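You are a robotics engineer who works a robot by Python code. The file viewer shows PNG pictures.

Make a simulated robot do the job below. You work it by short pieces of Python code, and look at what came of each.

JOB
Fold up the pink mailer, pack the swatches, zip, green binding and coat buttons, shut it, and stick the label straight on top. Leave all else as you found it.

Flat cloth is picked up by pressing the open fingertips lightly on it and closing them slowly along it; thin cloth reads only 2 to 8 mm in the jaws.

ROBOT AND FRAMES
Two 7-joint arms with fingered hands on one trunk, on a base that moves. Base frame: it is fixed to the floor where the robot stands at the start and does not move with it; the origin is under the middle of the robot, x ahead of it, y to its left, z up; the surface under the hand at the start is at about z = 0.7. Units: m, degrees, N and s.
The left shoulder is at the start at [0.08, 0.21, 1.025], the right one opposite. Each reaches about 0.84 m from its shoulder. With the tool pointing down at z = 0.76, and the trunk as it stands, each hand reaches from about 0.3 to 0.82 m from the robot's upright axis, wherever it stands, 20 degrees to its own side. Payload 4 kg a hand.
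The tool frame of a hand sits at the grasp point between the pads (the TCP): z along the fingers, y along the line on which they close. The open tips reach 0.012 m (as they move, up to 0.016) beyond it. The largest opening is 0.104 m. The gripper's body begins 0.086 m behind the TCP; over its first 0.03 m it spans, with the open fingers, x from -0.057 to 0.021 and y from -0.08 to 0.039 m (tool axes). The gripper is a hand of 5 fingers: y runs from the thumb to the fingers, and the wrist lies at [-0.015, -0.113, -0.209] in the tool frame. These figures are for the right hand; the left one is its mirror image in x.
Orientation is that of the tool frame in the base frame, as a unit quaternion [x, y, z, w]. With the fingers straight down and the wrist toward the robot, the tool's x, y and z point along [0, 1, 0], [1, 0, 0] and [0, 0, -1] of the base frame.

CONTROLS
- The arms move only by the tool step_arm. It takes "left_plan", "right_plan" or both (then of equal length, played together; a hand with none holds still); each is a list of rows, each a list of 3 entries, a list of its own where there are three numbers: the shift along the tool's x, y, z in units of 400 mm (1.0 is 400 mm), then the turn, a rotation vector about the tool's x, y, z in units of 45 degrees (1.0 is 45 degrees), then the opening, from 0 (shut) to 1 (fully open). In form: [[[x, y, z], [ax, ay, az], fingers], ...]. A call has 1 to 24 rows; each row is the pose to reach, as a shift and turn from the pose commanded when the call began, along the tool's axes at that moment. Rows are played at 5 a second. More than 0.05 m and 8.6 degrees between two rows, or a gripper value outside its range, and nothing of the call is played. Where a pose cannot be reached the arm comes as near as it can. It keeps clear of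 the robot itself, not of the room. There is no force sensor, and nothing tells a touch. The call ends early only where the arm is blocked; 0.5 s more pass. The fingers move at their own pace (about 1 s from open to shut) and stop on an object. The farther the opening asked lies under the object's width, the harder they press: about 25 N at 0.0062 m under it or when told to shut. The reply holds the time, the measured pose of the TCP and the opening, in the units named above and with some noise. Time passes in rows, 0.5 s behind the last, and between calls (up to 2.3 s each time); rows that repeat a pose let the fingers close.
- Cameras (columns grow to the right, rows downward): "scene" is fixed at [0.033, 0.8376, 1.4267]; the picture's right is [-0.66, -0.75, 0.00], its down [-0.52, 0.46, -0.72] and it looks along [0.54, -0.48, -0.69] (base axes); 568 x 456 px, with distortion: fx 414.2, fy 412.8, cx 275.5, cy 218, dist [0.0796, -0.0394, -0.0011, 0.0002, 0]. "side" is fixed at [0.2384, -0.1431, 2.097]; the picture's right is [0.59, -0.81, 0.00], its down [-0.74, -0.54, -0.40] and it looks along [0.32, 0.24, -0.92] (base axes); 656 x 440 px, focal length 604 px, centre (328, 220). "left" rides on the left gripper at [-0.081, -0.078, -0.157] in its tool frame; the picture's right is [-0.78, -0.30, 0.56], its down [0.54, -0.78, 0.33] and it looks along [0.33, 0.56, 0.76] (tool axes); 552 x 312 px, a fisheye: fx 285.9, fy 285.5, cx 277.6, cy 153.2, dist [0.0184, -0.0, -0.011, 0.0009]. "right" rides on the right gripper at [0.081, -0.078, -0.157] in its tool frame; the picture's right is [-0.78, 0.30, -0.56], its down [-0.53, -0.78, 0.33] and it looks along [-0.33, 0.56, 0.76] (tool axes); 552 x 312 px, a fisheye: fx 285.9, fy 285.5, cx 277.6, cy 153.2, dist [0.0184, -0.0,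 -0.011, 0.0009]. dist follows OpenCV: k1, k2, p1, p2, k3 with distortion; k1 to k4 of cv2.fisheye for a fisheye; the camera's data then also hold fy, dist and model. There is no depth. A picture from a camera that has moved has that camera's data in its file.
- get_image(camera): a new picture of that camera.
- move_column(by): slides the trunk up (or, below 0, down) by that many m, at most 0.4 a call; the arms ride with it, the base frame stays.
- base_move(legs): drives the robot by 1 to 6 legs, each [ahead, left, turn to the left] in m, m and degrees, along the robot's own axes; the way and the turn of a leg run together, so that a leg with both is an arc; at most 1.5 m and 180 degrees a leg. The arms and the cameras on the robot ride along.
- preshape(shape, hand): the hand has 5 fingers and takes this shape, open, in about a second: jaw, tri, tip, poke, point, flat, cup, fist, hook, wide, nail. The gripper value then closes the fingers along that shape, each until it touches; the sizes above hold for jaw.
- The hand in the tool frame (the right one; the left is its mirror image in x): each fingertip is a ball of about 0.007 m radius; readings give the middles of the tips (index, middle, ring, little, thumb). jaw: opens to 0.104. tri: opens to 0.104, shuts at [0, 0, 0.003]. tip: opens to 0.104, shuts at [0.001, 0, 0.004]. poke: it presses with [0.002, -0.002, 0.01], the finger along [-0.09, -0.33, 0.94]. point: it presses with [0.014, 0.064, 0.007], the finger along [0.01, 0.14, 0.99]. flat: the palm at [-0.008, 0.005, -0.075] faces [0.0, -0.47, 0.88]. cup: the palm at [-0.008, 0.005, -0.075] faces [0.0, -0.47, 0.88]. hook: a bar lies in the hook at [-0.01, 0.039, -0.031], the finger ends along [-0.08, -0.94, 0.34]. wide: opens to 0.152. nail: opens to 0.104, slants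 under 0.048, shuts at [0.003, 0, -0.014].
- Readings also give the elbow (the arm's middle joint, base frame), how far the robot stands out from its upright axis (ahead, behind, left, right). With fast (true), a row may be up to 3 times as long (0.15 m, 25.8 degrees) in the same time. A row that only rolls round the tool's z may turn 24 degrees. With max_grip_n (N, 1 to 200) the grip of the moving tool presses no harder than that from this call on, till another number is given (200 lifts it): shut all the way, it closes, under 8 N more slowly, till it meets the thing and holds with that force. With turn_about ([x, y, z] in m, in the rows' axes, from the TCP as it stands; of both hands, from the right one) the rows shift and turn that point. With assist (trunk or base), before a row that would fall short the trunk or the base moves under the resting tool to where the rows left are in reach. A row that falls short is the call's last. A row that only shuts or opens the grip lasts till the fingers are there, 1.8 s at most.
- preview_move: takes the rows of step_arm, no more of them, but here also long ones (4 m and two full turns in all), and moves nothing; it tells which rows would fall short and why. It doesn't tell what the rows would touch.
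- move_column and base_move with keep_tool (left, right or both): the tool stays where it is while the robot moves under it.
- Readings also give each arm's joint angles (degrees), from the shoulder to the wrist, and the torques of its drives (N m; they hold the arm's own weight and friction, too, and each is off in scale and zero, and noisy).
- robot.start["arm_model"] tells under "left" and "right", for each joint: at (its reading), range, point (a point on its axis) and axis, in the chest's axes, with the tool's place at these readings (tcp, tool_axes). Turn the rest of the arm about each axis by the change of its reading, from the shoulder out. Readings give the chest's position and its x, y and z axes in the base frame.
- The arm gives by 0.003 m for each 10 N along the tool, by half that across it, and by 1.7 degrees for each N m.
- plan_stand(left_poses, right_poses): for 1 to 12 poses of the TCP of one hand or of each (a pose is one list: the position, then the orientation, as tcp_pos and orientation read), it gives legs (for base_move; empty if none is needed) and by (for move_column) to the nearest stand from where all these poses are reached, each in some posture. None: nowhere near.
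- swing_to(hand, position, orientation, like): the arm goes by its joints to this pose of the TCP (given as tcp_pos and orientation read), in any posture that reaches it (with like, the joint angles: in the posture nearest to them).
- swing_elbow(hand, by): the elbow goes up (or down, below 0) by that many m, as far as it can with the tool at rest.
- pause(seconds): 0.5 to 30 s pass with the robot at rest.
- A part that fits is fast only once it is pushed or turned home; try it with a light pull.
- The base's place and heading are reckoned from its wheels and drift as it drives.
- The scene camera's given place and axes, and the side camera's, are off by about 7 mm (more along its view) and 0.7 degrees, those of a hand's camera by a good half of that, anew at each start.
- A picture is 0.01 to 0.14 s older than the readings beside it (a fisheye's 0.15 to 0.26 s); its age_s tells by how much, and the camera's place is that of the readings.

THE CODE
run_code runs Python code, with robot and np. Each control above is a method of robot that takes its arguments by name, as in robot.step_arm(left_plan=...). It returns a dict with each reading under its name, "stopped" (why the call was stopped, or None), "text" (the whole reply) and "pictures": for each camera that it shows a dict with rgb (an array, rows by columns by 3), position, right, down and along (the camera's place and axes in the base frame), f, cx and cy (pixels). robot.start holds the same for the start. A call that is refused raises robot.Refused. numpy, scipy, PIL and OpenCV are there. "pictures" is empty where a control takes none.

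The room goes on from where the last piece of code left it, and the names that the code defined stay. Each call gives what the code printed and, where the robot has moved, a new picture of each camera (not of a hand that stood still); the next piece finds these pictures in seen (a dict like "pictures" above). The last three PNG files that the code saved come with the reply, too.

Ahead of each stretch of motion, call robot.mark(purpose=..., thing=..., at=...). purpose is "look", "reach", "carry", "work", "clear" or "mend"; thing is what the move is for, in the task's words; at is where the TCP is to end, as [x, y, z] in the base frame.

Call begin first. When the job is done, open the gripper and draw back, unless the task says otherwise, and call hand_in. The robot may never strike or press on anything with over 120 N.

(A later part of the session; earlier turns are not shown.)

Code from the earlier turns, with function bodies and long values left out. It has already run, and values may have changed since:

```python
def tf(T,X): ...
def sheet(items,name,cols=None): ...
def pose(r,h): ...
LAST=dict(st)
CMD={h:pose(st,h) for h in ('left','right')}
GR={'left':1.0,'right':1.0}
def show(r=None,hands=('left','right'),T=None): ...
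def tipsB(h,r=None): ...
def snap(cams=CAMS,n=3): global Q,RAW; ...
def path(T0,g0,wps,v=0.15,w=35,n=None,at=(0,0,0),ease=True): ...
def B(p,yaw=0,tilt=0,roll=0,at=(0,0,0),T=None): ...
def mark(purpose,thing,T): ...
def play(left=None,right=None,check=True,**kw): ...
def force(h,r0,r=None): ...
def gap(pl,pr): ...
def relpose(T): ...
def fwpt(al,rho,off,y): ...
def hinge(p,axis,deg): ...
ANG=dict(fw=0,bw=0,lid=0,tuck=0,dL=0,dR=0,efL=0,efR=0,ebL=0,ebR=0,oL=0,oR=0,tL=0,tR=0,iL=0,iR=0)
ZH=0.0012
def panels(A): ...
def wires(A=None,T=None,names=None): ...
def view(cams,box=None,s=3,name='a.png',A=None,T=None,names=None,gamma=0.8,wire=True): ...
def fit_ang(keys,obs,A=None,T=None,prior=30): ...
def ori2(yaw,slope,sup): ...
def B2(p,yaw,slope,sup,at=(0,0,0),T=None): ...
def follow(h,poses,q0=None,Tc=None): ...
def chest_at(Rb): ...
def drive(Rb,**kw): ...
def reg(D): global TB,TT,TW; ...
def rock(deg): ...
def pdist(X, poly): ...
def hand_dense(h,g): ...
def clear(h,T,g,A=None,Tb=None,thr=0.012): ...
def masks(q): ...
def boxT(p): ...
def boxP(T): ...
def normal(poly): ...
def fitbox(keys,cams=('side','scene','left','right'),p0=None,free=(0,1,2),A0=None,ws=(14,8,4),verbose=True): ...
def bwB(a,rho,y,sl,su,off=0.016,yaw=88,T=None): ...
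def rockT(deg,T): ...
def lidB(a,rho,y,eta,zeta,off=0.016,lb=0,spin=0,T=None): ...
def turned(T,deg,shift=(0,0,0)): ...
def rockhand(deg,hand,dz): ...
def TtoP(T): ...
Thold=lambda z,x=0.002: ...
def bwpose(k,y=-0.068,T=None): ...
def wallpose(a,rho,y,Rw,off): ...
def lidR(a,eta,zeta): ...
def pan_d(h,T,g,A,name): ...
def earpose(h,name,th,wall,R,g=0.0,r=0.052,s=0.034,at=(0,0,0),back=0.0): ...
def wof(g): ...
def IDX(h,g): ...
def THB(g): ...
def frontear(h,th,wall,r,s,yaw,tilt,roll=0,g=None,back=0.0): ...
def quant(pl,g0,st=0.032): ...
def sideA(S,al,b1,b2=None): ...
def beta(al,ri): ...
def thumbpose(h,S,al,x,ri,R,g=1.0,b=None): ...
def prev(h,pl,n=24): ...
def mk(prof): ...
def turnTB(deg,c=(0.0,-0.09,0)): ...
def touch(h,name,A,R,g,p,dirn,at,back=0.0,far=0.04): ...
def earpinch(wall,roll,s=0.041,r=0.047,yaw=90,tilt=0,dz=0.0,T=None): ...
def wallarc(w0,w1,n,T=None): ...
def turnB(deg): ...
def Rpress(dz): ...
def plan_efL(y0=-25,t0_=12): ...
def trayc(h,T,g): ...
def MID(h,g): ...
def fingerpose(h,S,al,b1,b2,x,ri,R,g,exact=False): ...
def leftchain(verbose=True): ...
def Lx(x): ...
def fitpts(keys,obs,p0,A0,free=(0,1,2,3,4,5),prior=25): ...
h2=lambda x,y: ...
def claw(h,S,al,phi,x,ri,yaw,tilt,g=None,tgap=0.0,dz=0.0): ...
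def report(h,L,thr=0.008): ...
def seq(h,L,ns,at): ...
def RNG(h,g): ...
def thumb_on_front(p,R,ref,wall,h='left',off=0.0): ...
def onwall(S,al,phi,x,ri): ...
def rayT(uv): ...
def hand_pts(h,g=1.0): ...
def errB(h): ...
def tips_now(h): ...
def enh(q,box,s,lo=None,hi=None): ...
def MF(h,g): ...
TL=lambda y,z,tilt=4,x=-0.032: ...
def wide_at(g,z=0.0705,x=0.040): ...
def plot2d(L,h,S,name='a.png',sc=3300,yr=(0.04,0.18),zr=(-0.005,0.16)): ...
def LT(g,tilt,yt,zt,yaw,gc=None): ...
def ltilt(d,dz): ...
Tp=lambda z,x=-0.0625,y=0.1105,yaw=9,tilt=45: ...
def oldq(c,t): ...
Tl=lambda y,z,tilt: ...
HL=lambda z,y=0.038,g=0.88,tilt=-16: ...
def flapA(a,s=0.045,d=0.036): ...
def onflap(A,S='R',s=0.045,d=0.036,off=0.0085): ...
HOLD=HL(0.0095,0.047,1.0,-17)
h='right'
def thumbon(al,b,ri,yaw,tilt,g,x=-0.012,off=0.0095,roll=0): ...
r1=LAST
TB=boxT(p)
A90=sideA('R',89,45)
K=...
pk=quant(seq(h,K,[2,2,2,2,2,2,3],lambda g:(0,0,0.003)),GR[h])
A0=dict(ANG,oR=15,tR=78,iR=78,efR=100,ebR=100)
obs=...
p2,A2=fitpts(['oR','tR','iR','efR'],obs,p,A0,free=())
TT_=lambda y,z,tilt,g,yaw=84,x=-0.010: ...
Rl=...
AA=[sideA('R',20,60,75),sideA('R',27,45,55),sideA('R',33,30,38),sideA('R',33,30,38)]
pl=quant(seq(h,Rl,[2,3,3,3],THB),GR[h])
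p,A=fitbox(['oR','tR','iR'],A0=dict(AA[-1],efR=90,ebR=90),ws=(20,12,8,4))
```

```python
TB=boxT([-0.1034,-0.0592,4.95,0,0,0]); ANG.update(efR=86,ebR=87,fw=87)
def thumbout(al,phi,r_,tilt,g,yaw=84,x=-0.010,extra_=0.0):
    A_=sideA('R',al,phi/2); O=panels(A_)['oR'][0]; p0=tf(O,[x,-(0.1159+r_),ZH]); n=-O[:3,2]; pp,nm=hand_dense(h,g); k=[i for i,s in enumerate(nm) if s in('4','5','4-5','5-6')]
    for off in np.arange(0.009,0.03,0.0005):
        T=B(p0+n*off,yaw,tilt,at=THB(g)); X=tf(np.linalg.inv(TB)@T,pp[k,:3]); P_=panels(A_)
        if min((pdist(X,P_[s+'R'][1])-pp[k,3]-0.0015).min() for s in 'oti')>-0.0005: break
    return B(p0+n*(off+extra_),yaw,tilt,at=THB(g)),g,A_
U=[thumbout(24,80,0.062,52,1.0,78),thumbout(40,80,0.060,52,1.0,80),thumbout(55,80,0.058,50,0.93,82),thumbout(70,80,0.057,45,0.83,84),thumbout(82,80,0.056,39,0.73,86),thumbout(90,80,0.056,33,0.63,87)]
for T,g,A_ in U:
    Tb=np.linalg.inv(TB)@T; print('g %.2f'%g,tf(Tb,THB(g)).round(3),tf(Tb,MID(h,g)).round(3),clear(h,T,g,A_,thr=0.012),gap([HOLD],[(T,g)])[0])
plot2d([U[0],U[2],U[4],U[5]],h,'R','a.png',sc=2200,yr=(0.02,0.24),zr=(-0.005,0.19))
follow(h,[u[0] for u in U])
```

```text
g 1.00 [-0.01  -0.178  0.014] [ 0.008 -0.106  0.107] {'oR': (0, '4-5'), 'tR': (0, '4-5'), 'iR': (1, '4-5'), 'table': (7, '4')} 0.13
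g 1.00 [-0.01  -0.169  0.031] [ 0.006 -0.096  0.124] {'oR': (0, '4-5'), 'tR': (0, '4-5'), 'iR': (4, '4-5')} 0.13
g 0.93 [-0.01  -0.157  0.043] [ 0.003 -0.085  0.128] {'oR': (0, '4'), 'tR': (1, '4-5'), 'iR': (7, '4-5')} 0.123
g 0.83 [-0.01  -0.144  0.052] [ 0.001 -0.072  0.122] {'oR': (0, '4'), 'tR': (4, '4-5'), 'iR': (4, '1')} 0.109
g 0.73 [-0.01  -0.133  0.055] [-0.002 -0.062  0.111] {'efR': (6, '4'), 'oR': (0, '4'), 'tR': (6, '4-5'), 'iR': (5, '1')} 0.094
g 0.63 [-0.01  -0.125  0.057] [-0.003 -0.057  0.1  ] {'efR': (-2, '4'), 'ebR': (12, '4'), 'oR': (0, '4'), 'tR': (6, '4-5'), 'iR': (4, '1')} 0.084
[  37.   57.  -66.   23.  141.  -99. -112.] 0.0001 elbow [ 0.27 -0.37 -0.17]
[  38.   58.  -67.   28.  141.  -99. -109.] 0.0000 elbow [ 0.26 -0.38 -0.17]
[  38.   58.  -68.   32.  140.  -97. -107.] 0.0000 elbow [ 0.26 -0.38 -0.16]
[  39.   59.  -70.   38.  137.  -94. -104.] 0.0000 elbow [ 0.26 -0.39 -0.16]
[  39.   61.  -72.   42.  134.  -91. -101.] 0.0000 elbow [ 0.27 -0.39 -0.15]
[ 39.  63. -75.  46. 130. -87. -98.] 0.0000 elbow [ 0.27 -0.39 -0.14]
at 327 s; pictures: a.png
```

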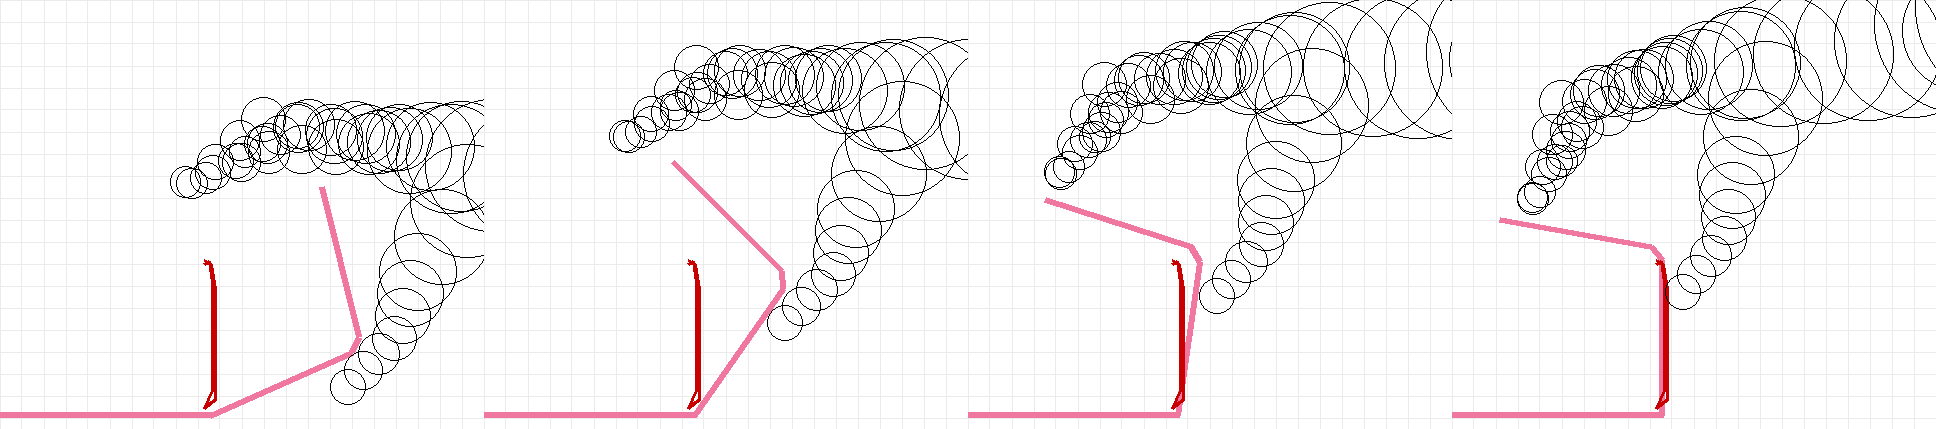

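```python
U=[thumbout(24,80,0.062,52,1.0,74,-0.014),thumbout(40,80,0.060,52,1.0,77,-0.013),thumbout(55,80,0.058,50,0.93,80,-0.012),thumbout(70,80,0.057,45,0.83,83,-0.010),thumbout(82,80,0.056,39,0.73,85,-0.008),thumbout(89.5,80,0.056,33,0.63,87,-0.007)]
pre=[TT_(-0.207,0.045,48,1.0,75,-0.013),TT_(-0.193,0.018,51,1.0,74,-0.014)]
Afree=sideA('R',24,40)
for T,g in pre: print(clear(h,T,g,Afree,thr=0.015))
pl=path(CMD[h],GR[h],pre+[U[0][:2]],n=6,ease=False,at=THB(1.0)); print([clear(h,T,g,Afree,thr=0.003) for T,g in pl])
T0,g0=U[0][:2]
for (T,g,A_),n in zip(U[1:],(2,3,3,3,3)):
    pl+=path(T0,g0,[(T,g)],n=n,ease=False,at=THB(g)); T0,g0=T,g
pl=quant(pl,1.0); print(len(pl),prev(h,pl)); r1=LAST
mark('work','right side wall of the pink mailer',U[-1][0])
r=play(right=pl); show(); print(tipsB('right')[[0,1,2,4]].round(4),force('right',r1))
snap(); p,A=fitbox(['oR','tR','iR'],A0=dict(U[-1][2],efR=90,ebR=90),ws=(12,8,4))
view(['side','scene'],box=[(150,200,310,350),(260,150,420,320)],s=5,A=A,T=boxT(p),name='b.png')
view(['right'],box=[(0,0,552,312)],s=2.5,A=A,T=boxT(p),name='a.png'); view(['left'],box=[(0,0,300,140)],s=5,A=A,T=boxT(p),name='c.png')
```

```text
{}
{'oR': (8, '4'), 'tR': (8, '4'), 'iR': (9, '7-10'), 'table': (11, '4')}
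[{}, {}, {}, {}, {}, {'oR': (0, '4-5'), 'tR': (0, '4-5'), 'iR': (1, '4-5')}]
20 every row is in reach
t 331.8 stopped None ["right joints allow a turn about the tool's z of: [80.0, -50.0]"]
  left tcp [-0.0223  0.1006  0.0325] err mm [ 1.  -1.4  8.7] deg 1.2 w 0.1019 q [  14  100 -130   74  -44   42  132] tau [-1.6  9.5  2.   0.1 -0.2 -0.5  0. ]
  right tcp [-0.0048 -0.0941  0.0804] err mm [ 0.4 -1.8 -0.6] deg 0.2 w 0.0673 q [ 40  63 -76  46 131 -87 -99] tau [-2.4 13.1  4.2  3.7  1.4 -0.1  0.1]
[[-0.0085 -0.0577  0.098 ]
 [ 0.0083 -0.058   0.0996]
 [ 0.0235 -0.0644  0.101 ]
 [-0.0062 -0.1248  0.0572]] [ 0.7  4.7 -0.8]
pose [-0.1039 -0.0601  5.1554  0.      0.      0.    ] {'oR': (88.8, 55), 'tR': (52.2, 0), 'iR': (39.8, 12)} n {'side': 181, 'scene': 137, 'left': 29, 'right': 152} med 0.65
at 332 s; pictures: scene, right, side, b.png, a.png, c.png
```

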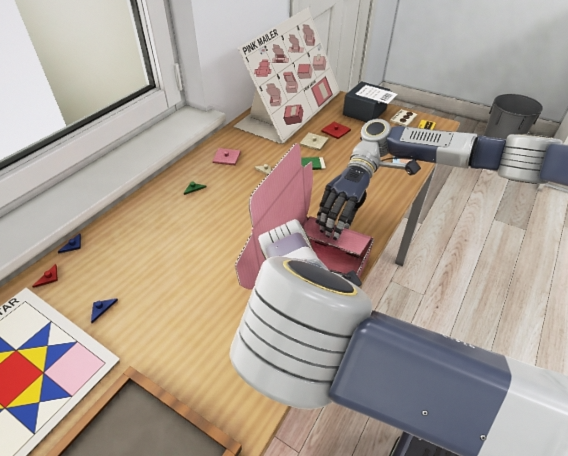

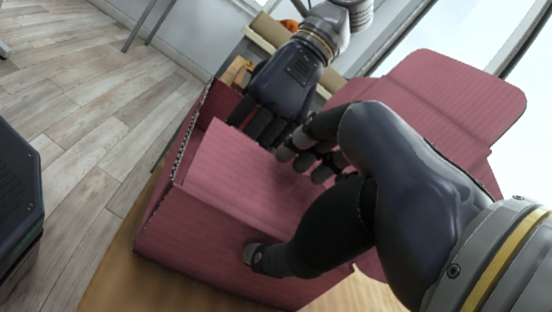

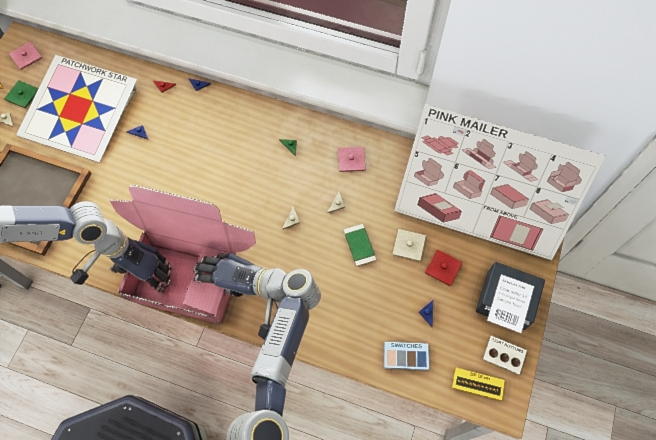

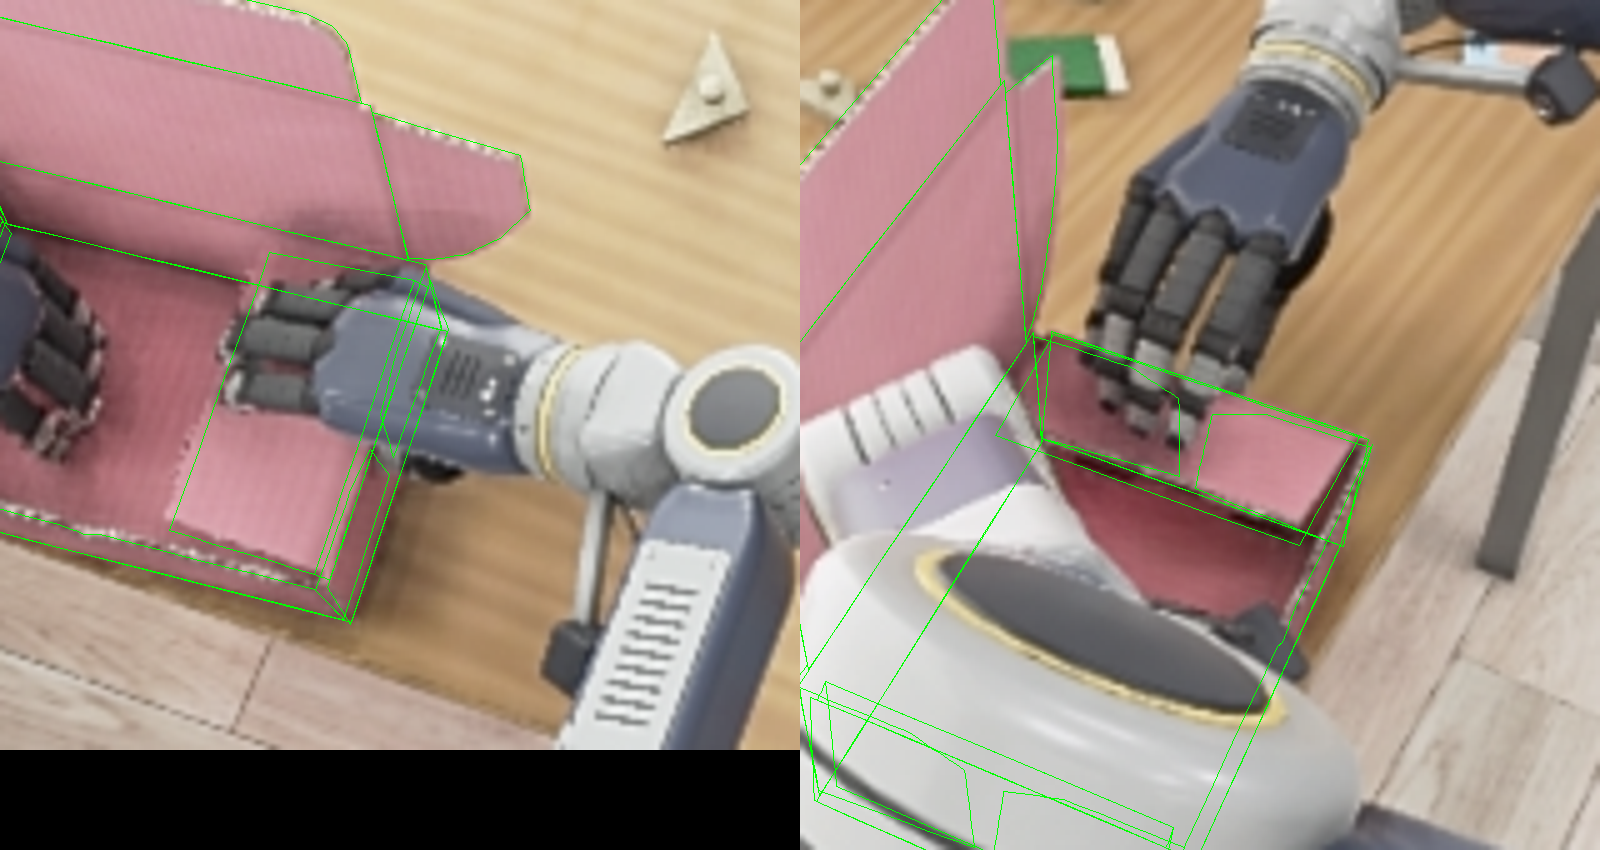

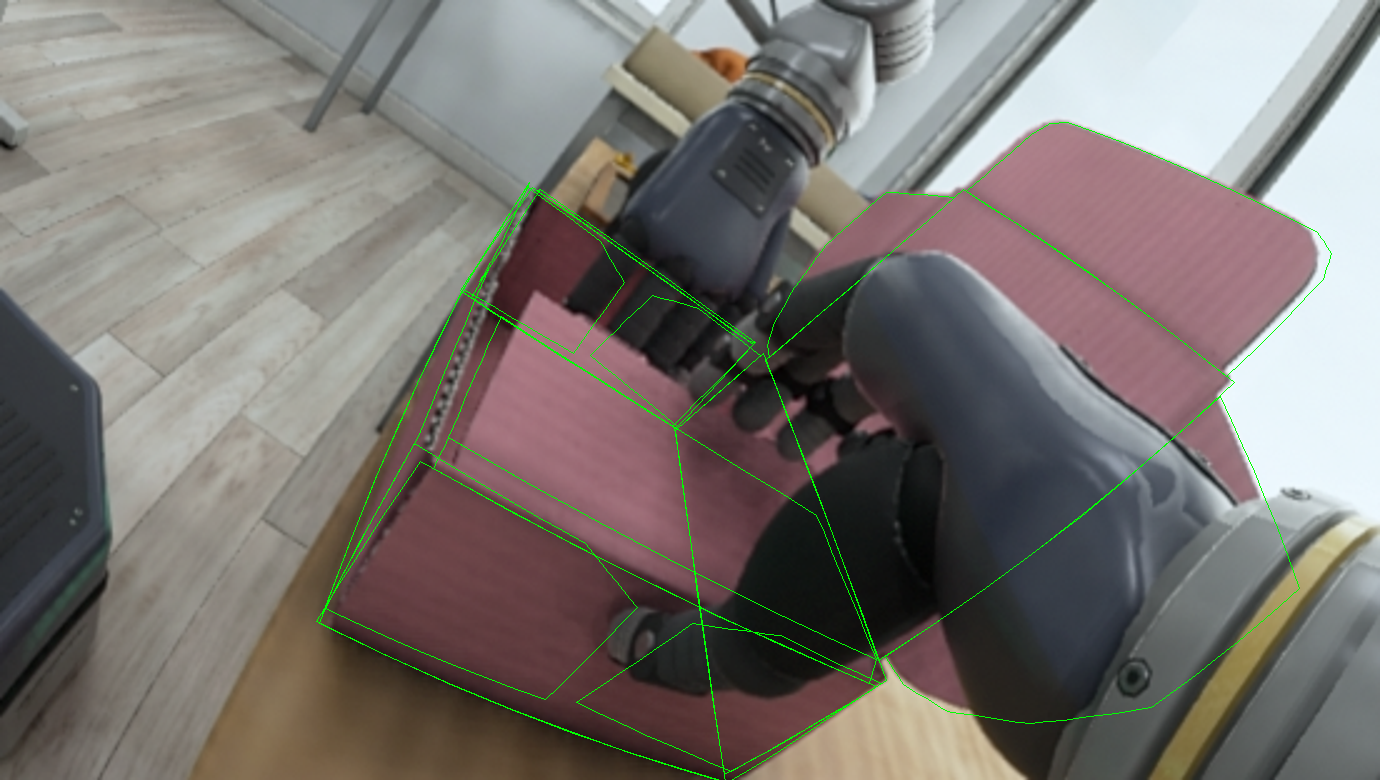

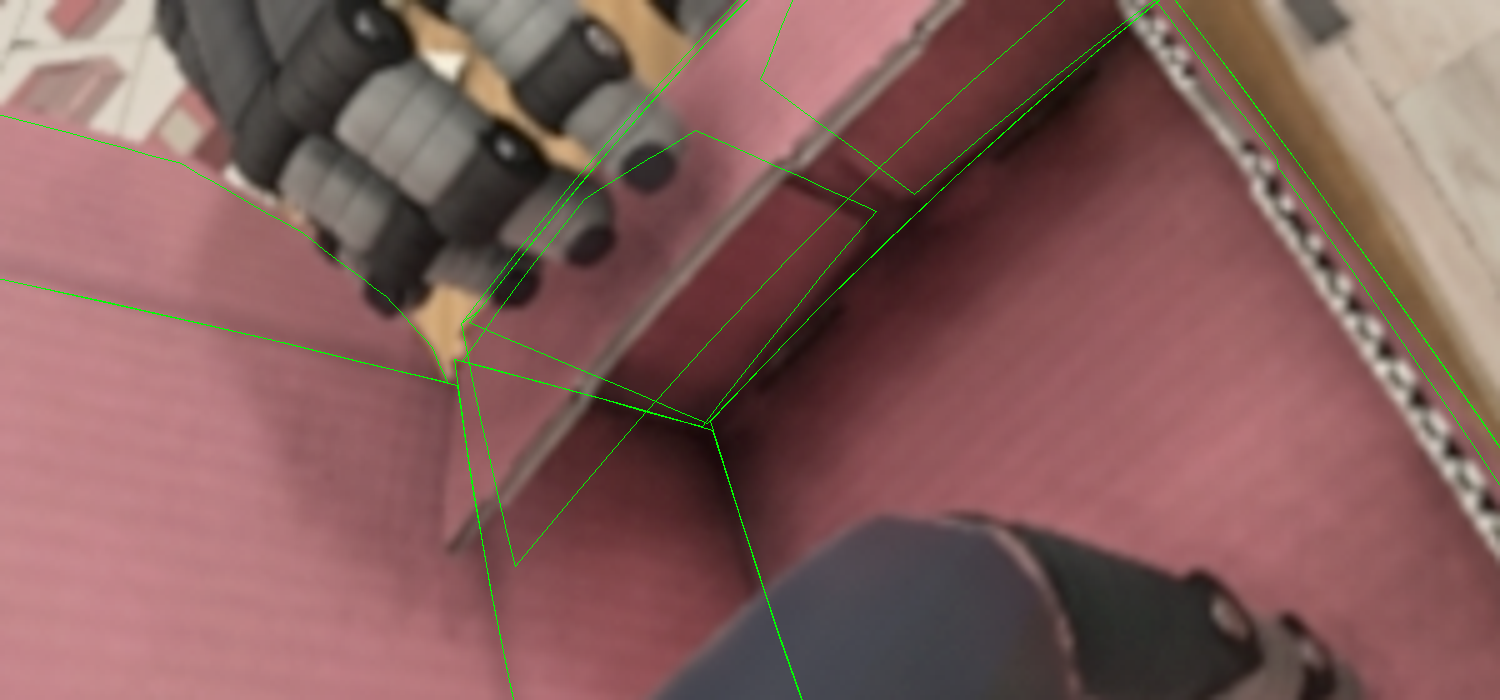

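```python
ANG.update(efR=90,ebR=90)
K=[claw(h,'R',89.5,92,-0.003,0.053,88,24,tgap=-0.001),claw(h,'R',89.5,110,-0.003,0.053,89,12,tgap=-0.001),claw(h,'R',89.5,127,-0.003,0.053,90,4,tgap=-0.001),claw(h,'R',90,142,-0.003,0.054,90,0,tgap=-0.001),claw(h,'R',90,153,-0.003,0.054,90,-2,tgap=-0.001)]
for T,g,A_ in K:
    Tb=np.linalg.inv(TB)@T; print('g %.2f'%g,tf(Tb,THB(g)).round(3),tf(Tb,MID(h,g)).round(3),clear(h,T,g,A_,thr=0.004))
pk=quant(seq(h,K,[3,3,3,4,3],lambda g:(0,0,0.003)),GR[h]); print(prev(h,pk),[round(g,2) for T,g in pk])
mark('work','right inner wall of the pink mailer',B((-0.005,-0.113,0.024)))
r=play(right=pk[:13]); show(); print(tipsB('right')[[0,1,2,4]].round(4),force('right',r1))
snap(); A=K[3][2]
view(['right'],box=[(130,100,400,312)],s=4,A=A,name='a.png'); view(['left'],box=[(0,0,300,140)],s=5,A=A,name='c.png')
```

```text
g 0.56 [-0.008 -0.125  0.056] [-0.003 -0.058  0.084] {'efR': (3, '4'), 'oR': (-1, '4'), 'iR': (0, '1')}
g 0.52 [-0.007 -0.125  0.054] [-0.003 -0.057  0.066] {'efR': (3, '4'), 'oR': (-1, '4'), 'iR': (0, '1')}
g 0.46 [-0.006 -0.125  0.047] [-0.003 -0.062  0.05 ] {'efR': (3, '4'), 'oR': (-1, '4'), 'tR': (3, '4-5'), 'iR': (0, '1')}
g 0.39 [-0.006 -0.124  0.038] [-0.003 -0.069  0.037] {'efR': (2, '4'), 'oR': (-1, '4'), 'tR': (0, '5-6'), 'iR': (0, '1')}
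g 0.32 [-0.006 -0.124  0.032] [-0.003 -0.076  0.029] {'efR': (2, '4'), 'oR': (-2, '5-6'), 'tR': (-2, '5-6'), 'iR': (0, '1')}
every row is in reach [0.63, 0.58, 0.58, 0.54, 0.54, 0.54, 0.5, 0.5, 0.46, 0.46, 0.43, 0.43, 0.39, 0.39, 0.32, 0.32]
t 334.9 stopped None ["right joints allow a turn about the tool's z of: [240.0, -90.0]"]
  left tcp [-0.0221  0.1007  0.0325] err mm [ 1.3 -1.3  8.7] deg 1.4 w 0.102 q [  14  100 -130   74  -44   42  132] tau [-1.8  9.5  2.   0.4 -0.2 -0.4  0. ]
  right tcp [-0.004  -0.0985  0.0437] err mm [ 2.  -2.5  3.5] deg 0.4 w 0.0405 q [ 36  73 -89  60 112 -74 -82] tau [-3.  10.5  3.9  2.   1.1  0.5 -0. ]
[[-0.01   -0.0718  0.0396]
 [ 0.0059 -0.0706  0.0409]
 [ 0.0235 -0.0726  0.0438]
 [-0.004  -0.1248  0.0416]] [ 2.7  5.1 -7.8]
at 335 s; pictures: scene, right, side, a.png, c.png
```

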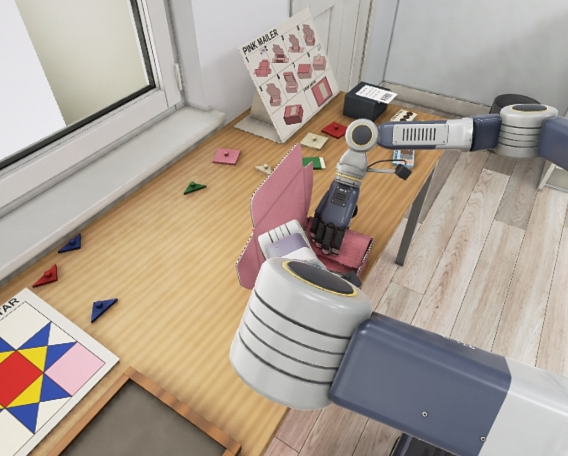

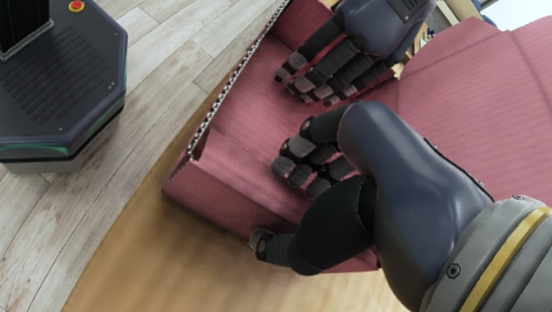

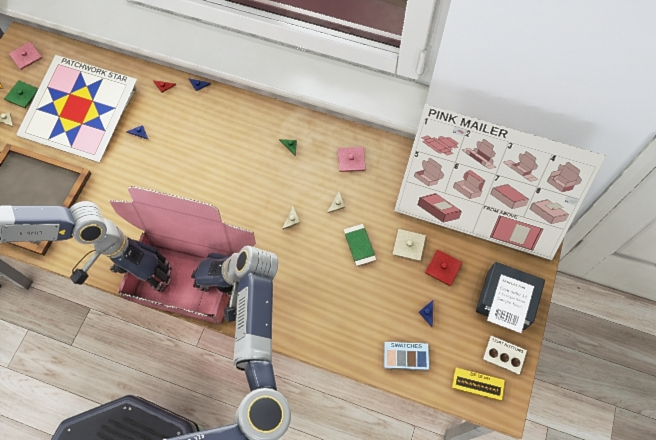

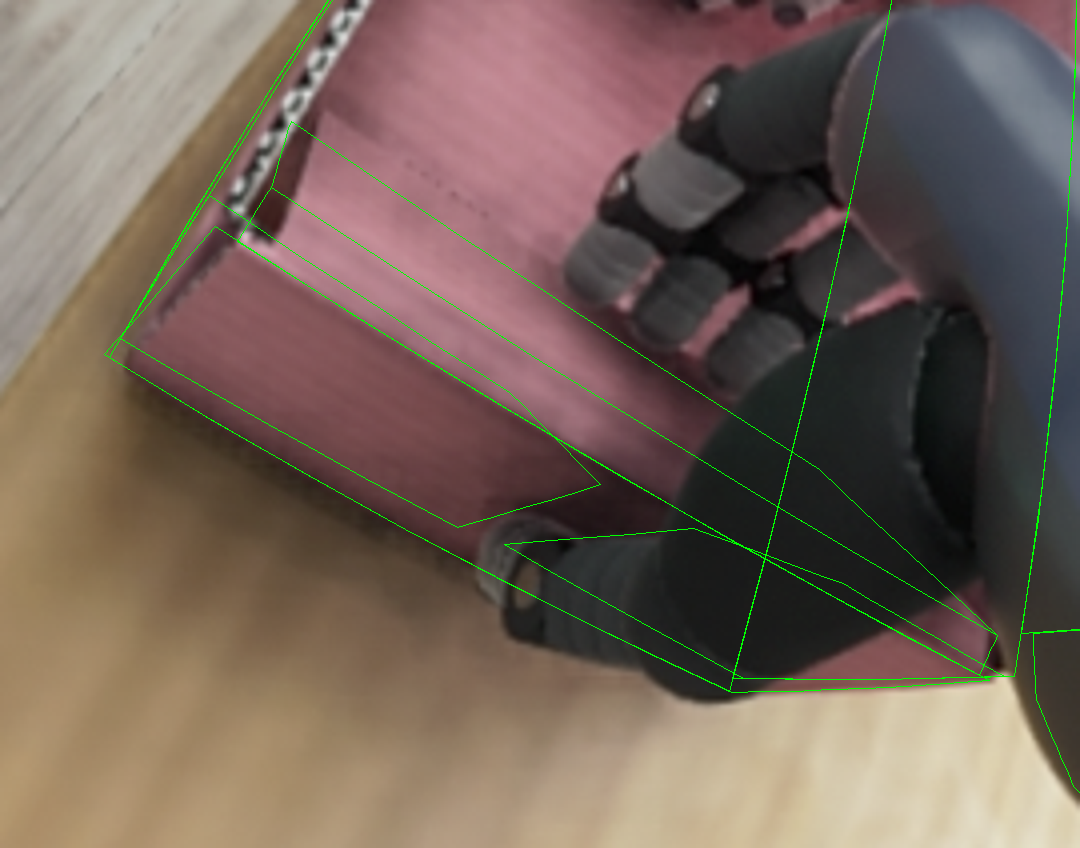

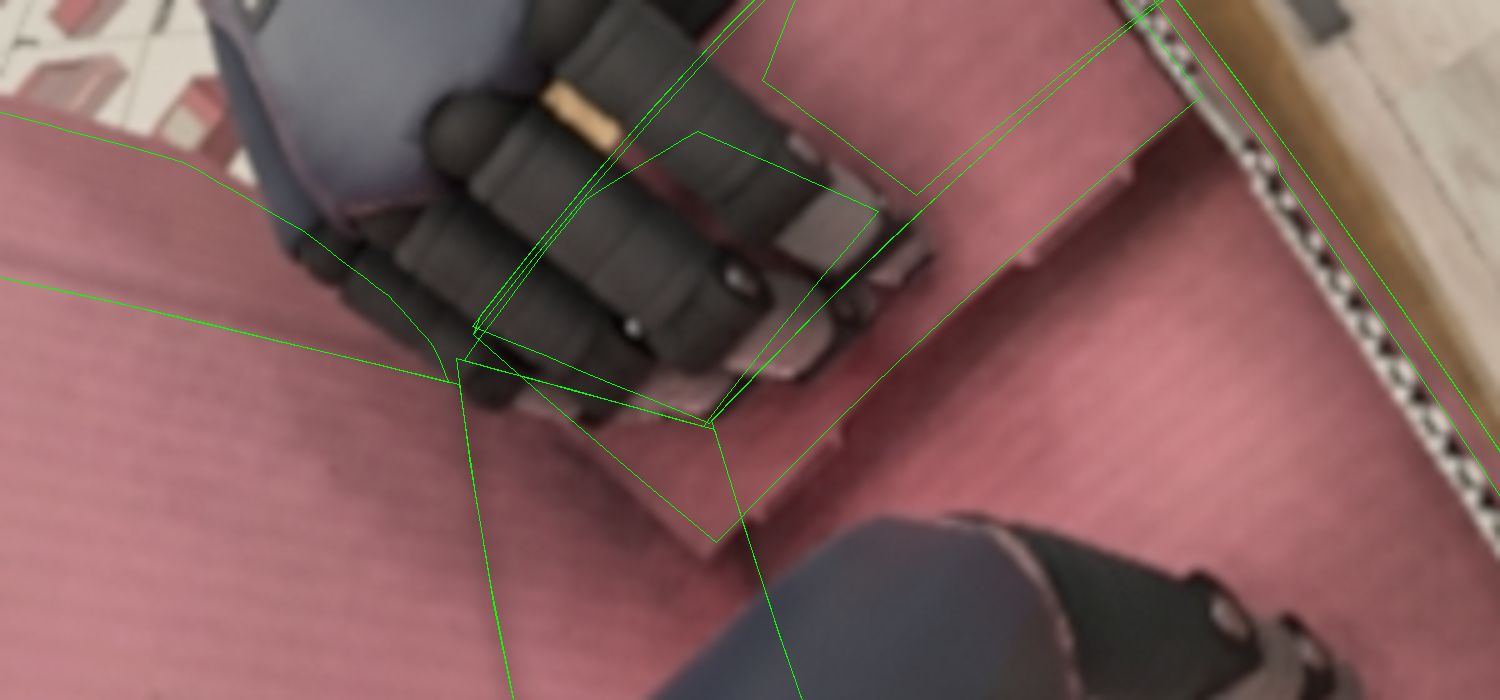

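```python
gs=[0.355,0.32,0.285,0.25,0.215,0.18,0.145,0.11,0.075,0.0,0.0,0.0,0.0]
ge=[0.365,0.335,0.30,0.265,0.23,0.195,0.16,0.13,0.10,0.075,0.055,0.04,0.04]
zs=[0.0345,0.0315,0.0295,0.028,0.027,0.026,0.025,0.0245,0.024,0.0235,0.023,0.0225,0.0225]
ti=[-0.5,-1,-2,-3,-4,-5,-6,-6.5,-7,-7,-7,-7,-7]
pk=[(B((-0.006,-0.1238,z+0.001),90,t_,at=THB(e)),g) for g,e,z,t_ in zip(gs,ge,zs,ti)]
print(prev(h,pk),tf(np.linalg.inv(TB),pk[0][0][:3,3]).round(4),tf(np.linalg.inv(TB),CMD[h][:3,3]).round(4))
r=play(right=pk); show(); print(tipsB('right')[[0,1,2,4]].round(4),r['right_fingertips'],force('right',r1))
snap(n=5)
sheet([enh(Q['right'],(150,120,330,260),6)],'a.png'); sheet([enh(Q['left'],(80,0,260,120),8)],'c.png')
```

```text
every row is in reach [-0.006  -0.0968  0.0373] [-0.006  -0.096   0.0402]
t 338.1 stopped None ["right joints allow a turn about the tool's z of: [240.0, -90.0]"]
  left tcp [-0.0232  0.1016  0.0304] err mm [ 0.2 -0.3  6.6] deg 1.4 w 0.1019 q [  14  100 -130   74  -44   42  132] tau [-2.   9.4  2.  -0.  -0.1 -0.   0.1]
  right tcp [-0.0036 -0.1072  0.0355] err mm [ 2.4  6.3 11.2] deg 1.4 w 0.0263 q [ 35  75 -92  60 109 -73 -80] tau [ 1.6  6.1 -2.6 -2.2 -2.4 -0.3 -0.1]
[[-0.0101 -0.0897  0.0315]
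 [ 0.0073 -0.0867  0.0318]
 [ 0.0228 -0.0893  0.0337]
 [-0.0039 -0.1201  0.0361]] [[0.0064, 0.0179, 0.0021], [-0.0111, 0.0207, 0.0017], [-0.0266, 0.0178, 0.0003], [-0.0441, 0.0208, -0.0121], [0.0004, -0.0129, 0.0007]] [  1.8  -4.6 -26.3]
at 338 s; pictures: scene, right, side, a.png, c.png
```

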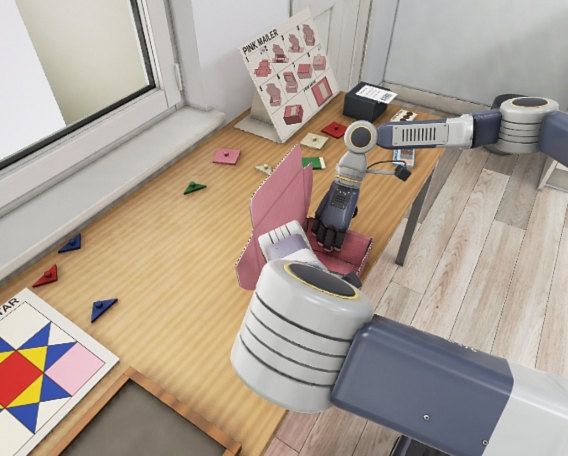

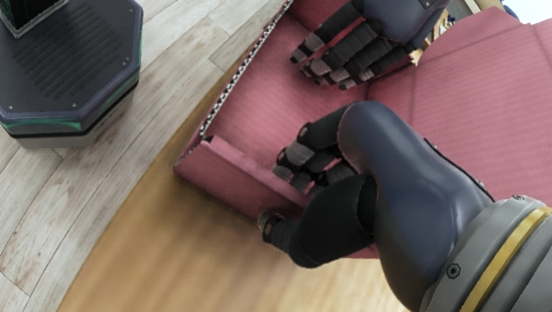

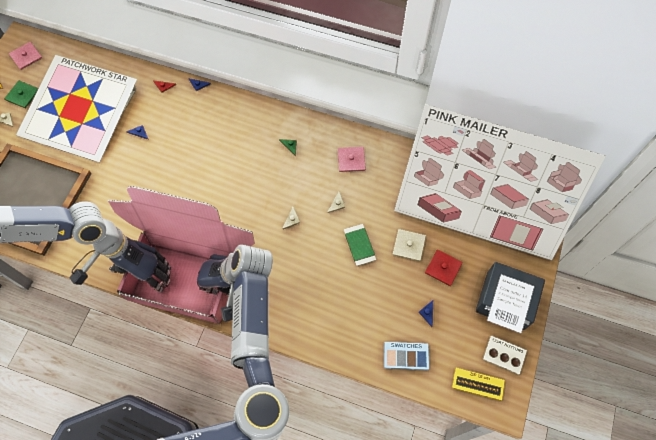

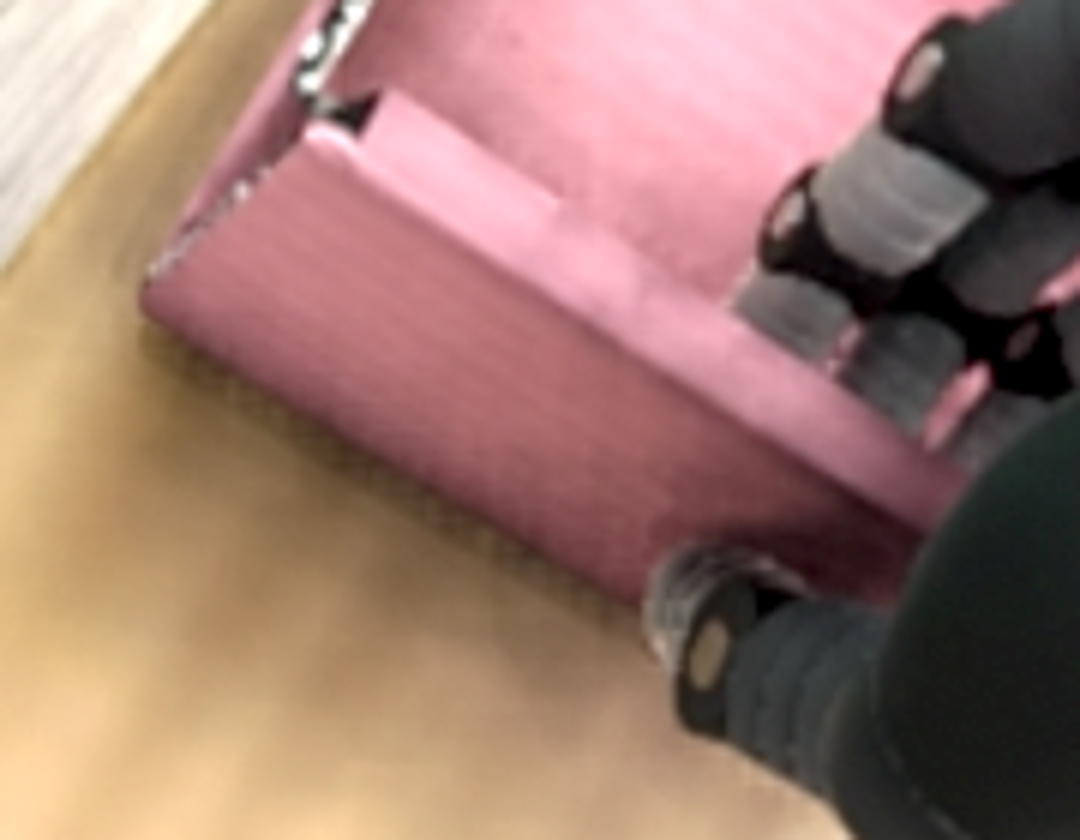

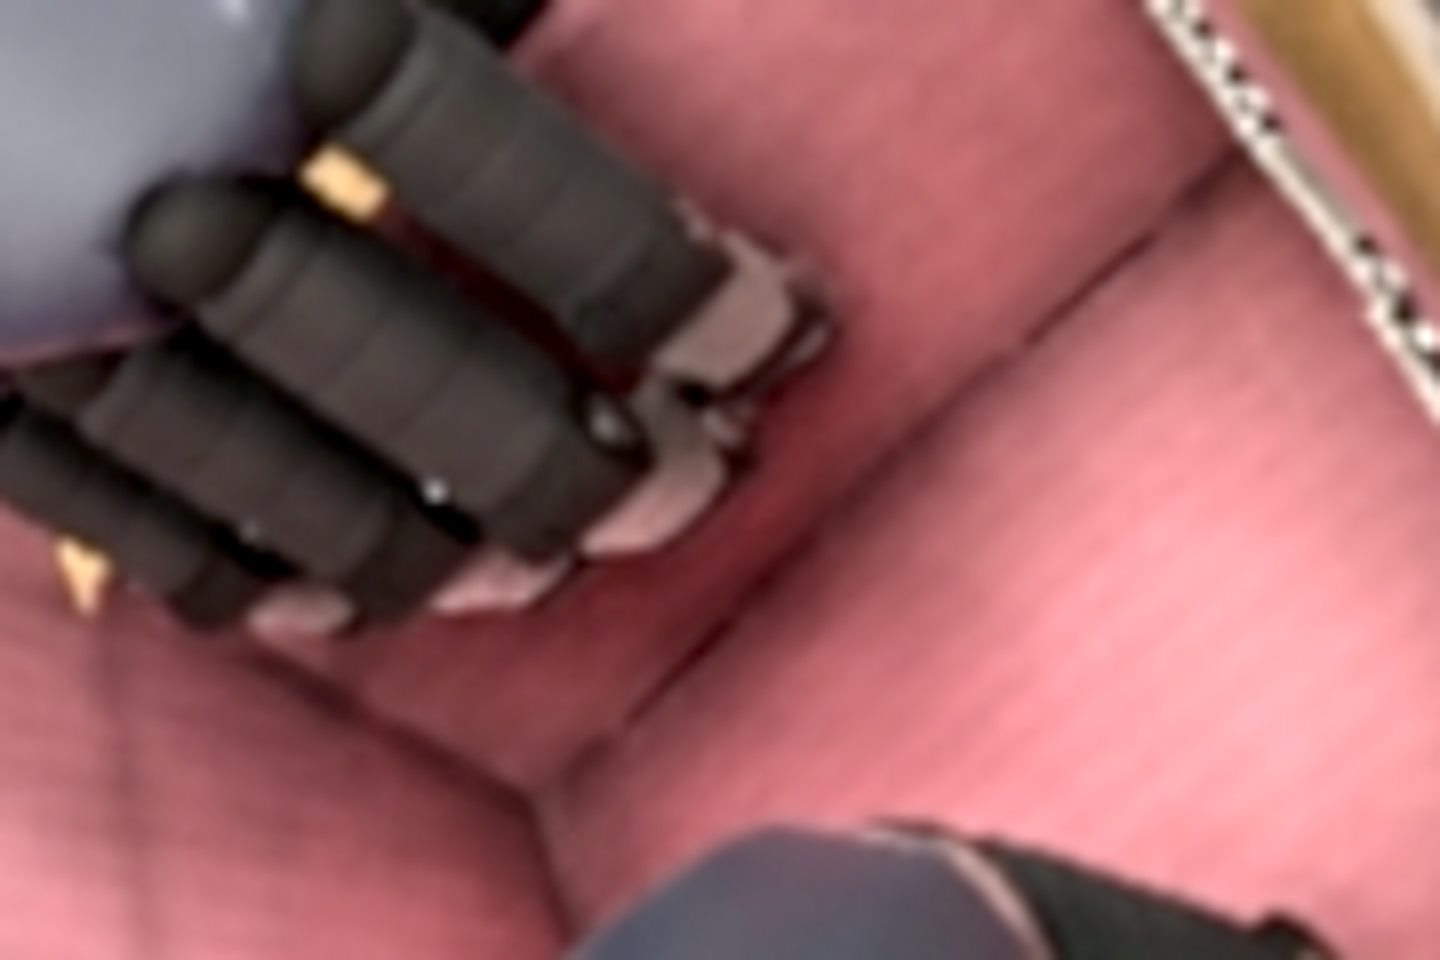

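```python
pk=[(B((-0.005,y,z),90,t_),0.0) for y,z,t_ in ((-0.1125,0.028,-6),(-0.1115,0.032,-4),(-0.1110,0.0345,-2),(-0.1110,0.0355,0),(-0.1115,0.036,1),(-0.112,0.036,1),(-0.1125,0.036,1),(-0.1125,0.036,1))]
r=play(right=pk); show(); print(tipsB('right')[[0,1,2,4]].round(4),r['right_fingertips'],force('right',r1))
snap(n=5)
sheet([enh(Q['right'],(150,120,330,260),6)],'a.png'); sheet([enh(Q['left'],(80,0,260,120),8)],'c.png')
```

```text
t 339.7 stopped None ["right joints allow a turn about the tool's z of: [60.0, -90.0]"]
  left tcp [-0.0224  0.1007  0.031 ] err mm [ 1.  -1.2  7.2] deg 1.4 w 0.102 q [  14  100 -130   74  -44   42  132] tau [-1.2  9.2  1.7  0.2 -0.3 -0.1 -0. ]
  right tcp [-0.0043 -0.1113  0.0384] err mm [0.7 1.2 2.4] deg 0.4 w 0.0223 q [ 37  72 -88  57 113 -76 -86] tau [ 0.9 12.2  3.1 -0.1 -0.2 -0.4  0. ]
[[-0.0099 -0.0922  0.0358]
 [ 0.0063 -0.093   0.0352]
 [ 0.0236 -0.0913  0.0389]
 [-0.0055 -0.1217  0.0373]] [[0.0055, 0.0191, 0.0029], [-0.0107, 0.0182, 0.0036], [-0.028, 0.02, 0.0001], [-0.0432, 0.0182, -0.012], [0.0012, -0.0104, 0.0008]] [-0.1 -2.8 -6.1]
at 340 s; pictures: scene, right, side, a.png, c.png
```

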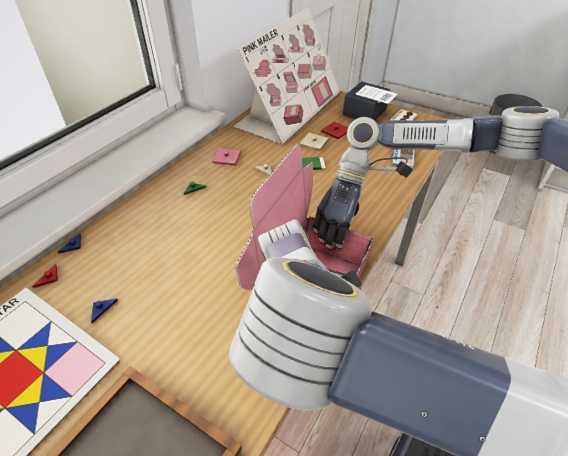

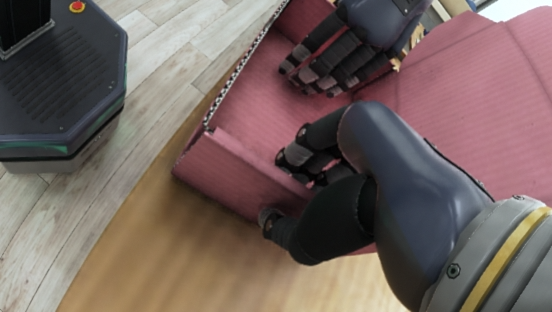

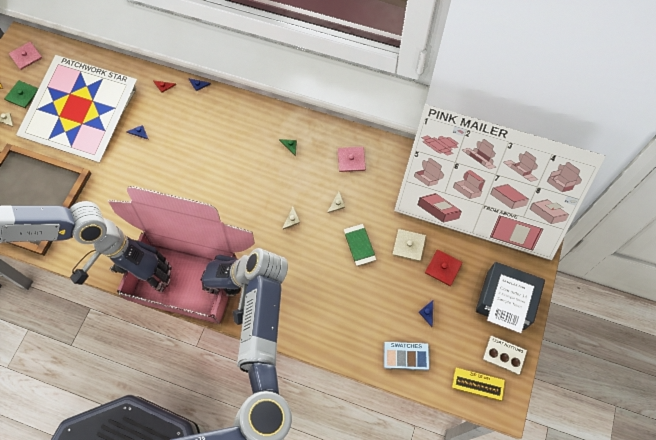

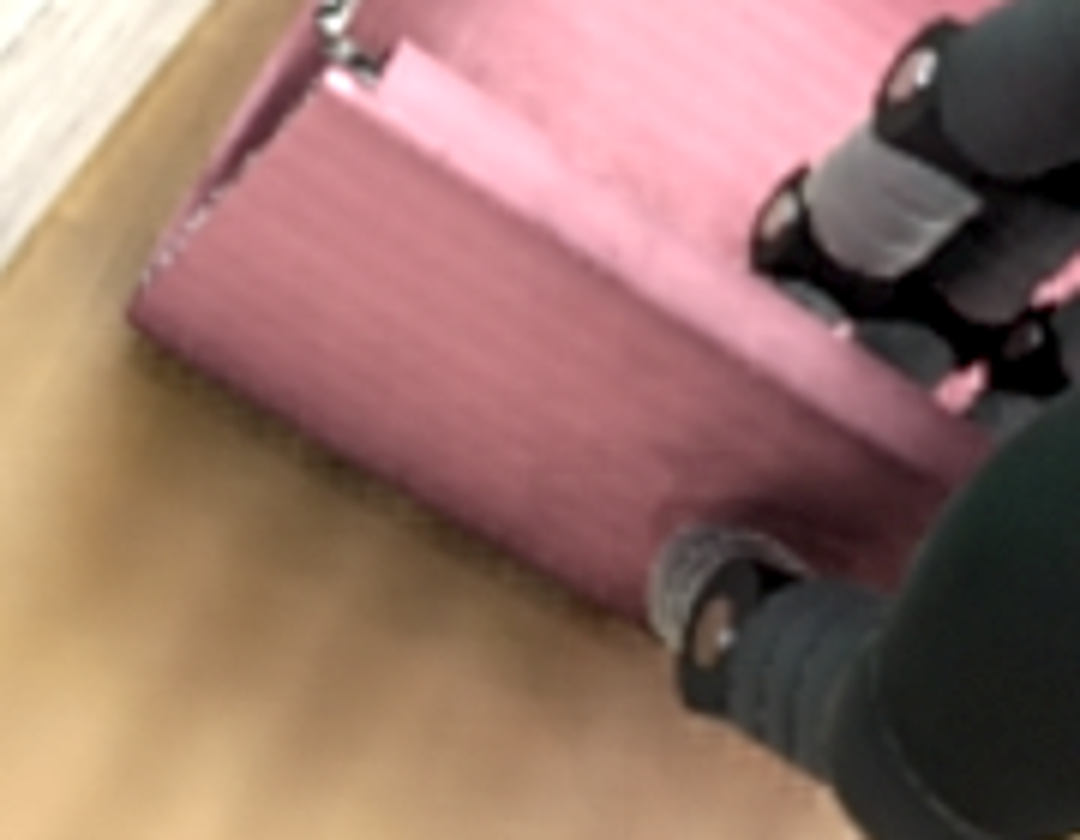

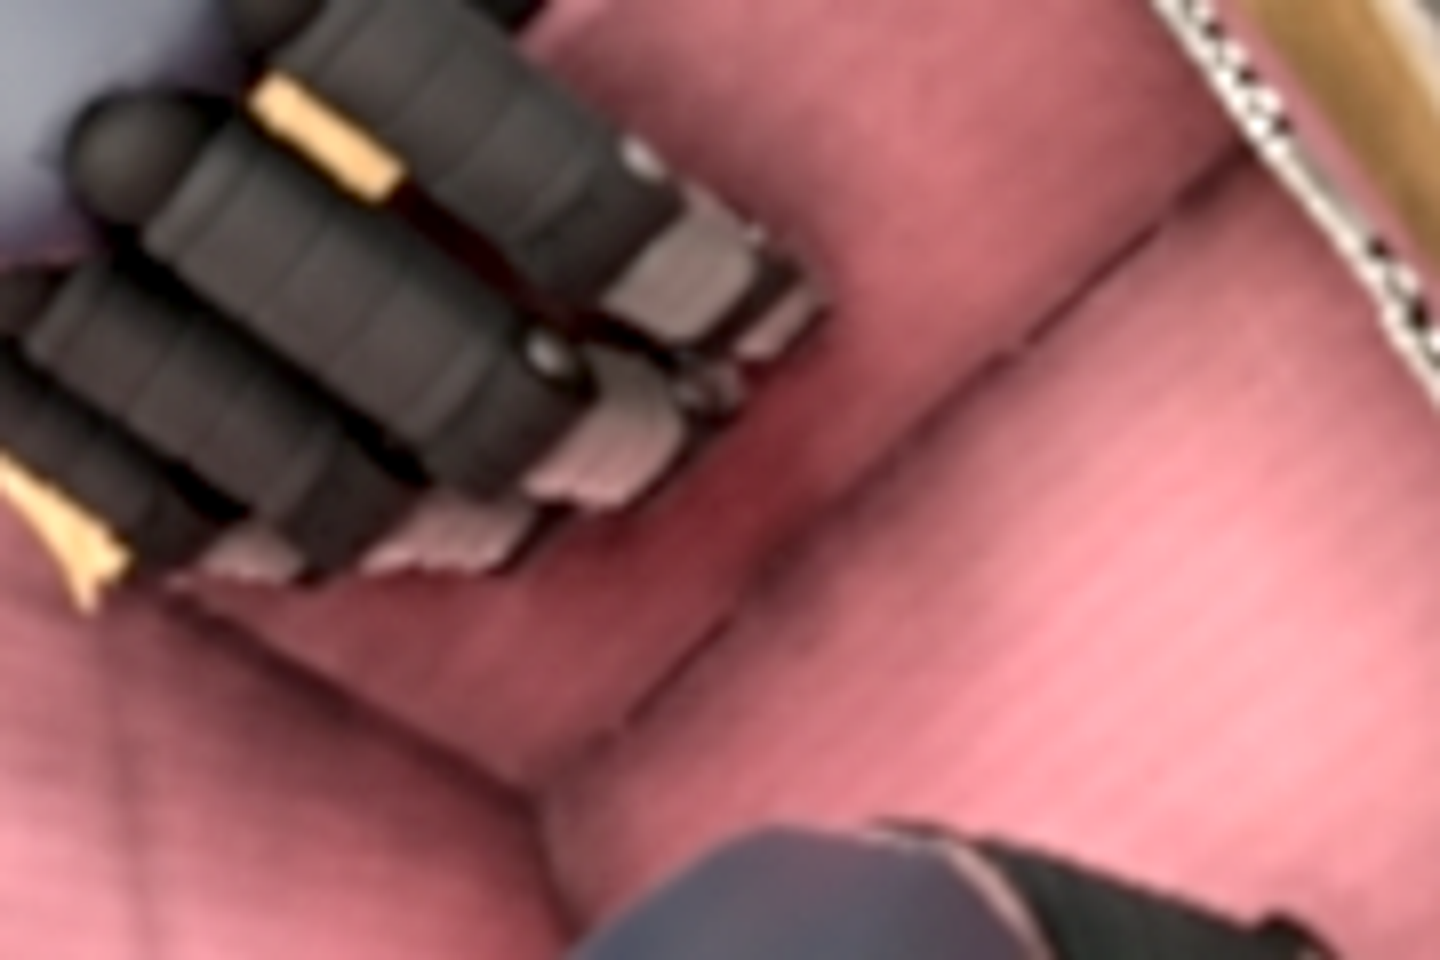

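```python
TH=lambda z,t_,e,y=-0.1245,x=-0.008: B((x,y,z),90,t_,at=THB(e))
pk=[(TH(0.0375,0,0.12,-0.123),0.2),(TH(0.037,-2,0.22),0.26),(TH(0.033,-6,0.26),0.26),(TH(0.029,-10,0.26),0.26),(TH(0.027,-12,0.255),0.26),
    (TH(0.0265,-12,0.23),0.21),(TH(0.026,-12,0.19),0.16),(TH(0.0255,-12,0.15),0.0),(TH(0.025,-12,0.12),0.0),(TH(0.025,-12,0.09),0.0),(TH(0.025,-12,0.07),0.0),(TH(0.025,-12,0.055),0.0),(TH(0.025,-12,0.04),0.0),(TH(0.025,-12,0.04),0.0)]
print(prev(h,pk),[tf(np.linalg.inv(TB)@T,MID(h,0.2)).round(3) for T,g in pk[4:6]])
r=play(right=pk); show(); print(tipsB('right')[[0,1,2,4]].round(4),r['right_fingertips'],force('right',r1))
snap(n=5)
sheet([enh(Q['right'],(150,120,330,260),6)],'a.png'); sheet([enh(Q['left'],(80,0,260,120),8)],'c.png')
```

```text
every row is in reach [array([-0.005, -0.087,  0.017]), array([-0.005, -0.088,  0.017])]
t 342.8 stopped None ["right joints allow a turn about the tool's z of: [230.0, -100.0]"]
  left tcp [-0.0233  0.1001  0.0312] err mm [ 0.1 -1.9  7.4] deg 1.2 w 0.102 q [  14  100 -129   74  -44   42  132] tau [-1.3  9.2  1.5 -0.1 -0.4 -0.2  0. ]
  right tcp [-0.0068 -0.114   0.0252] err mm [1.2 0.2 0.3] deg 0.2 w 0.0141 q [ 34  77 -95  62 105 -72 -75] tau [-1.2 13.   4.9  1.3  0.8  0.1  0.1]
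[[-0.0119 -0.1032  0.0194]
 [ 0.0034 -0.1021  0.0195]
 [ 0.0203 -0.1011  0.0236]
 [-0.0066 -0.1208  0.0273]] [[0.0051, 0.0118, 0.0034], [-0.0102, 0.0128, 0.0031], [-0.0271, 0.0129, -0.0011], [-0.042, 0.0123, -0.0124], [-0.0002, -0.007, -0.0007]] [ 1.8  0.7 -2.6]
at 343 s; pictures: scene, right, side, a.png, c.png
```

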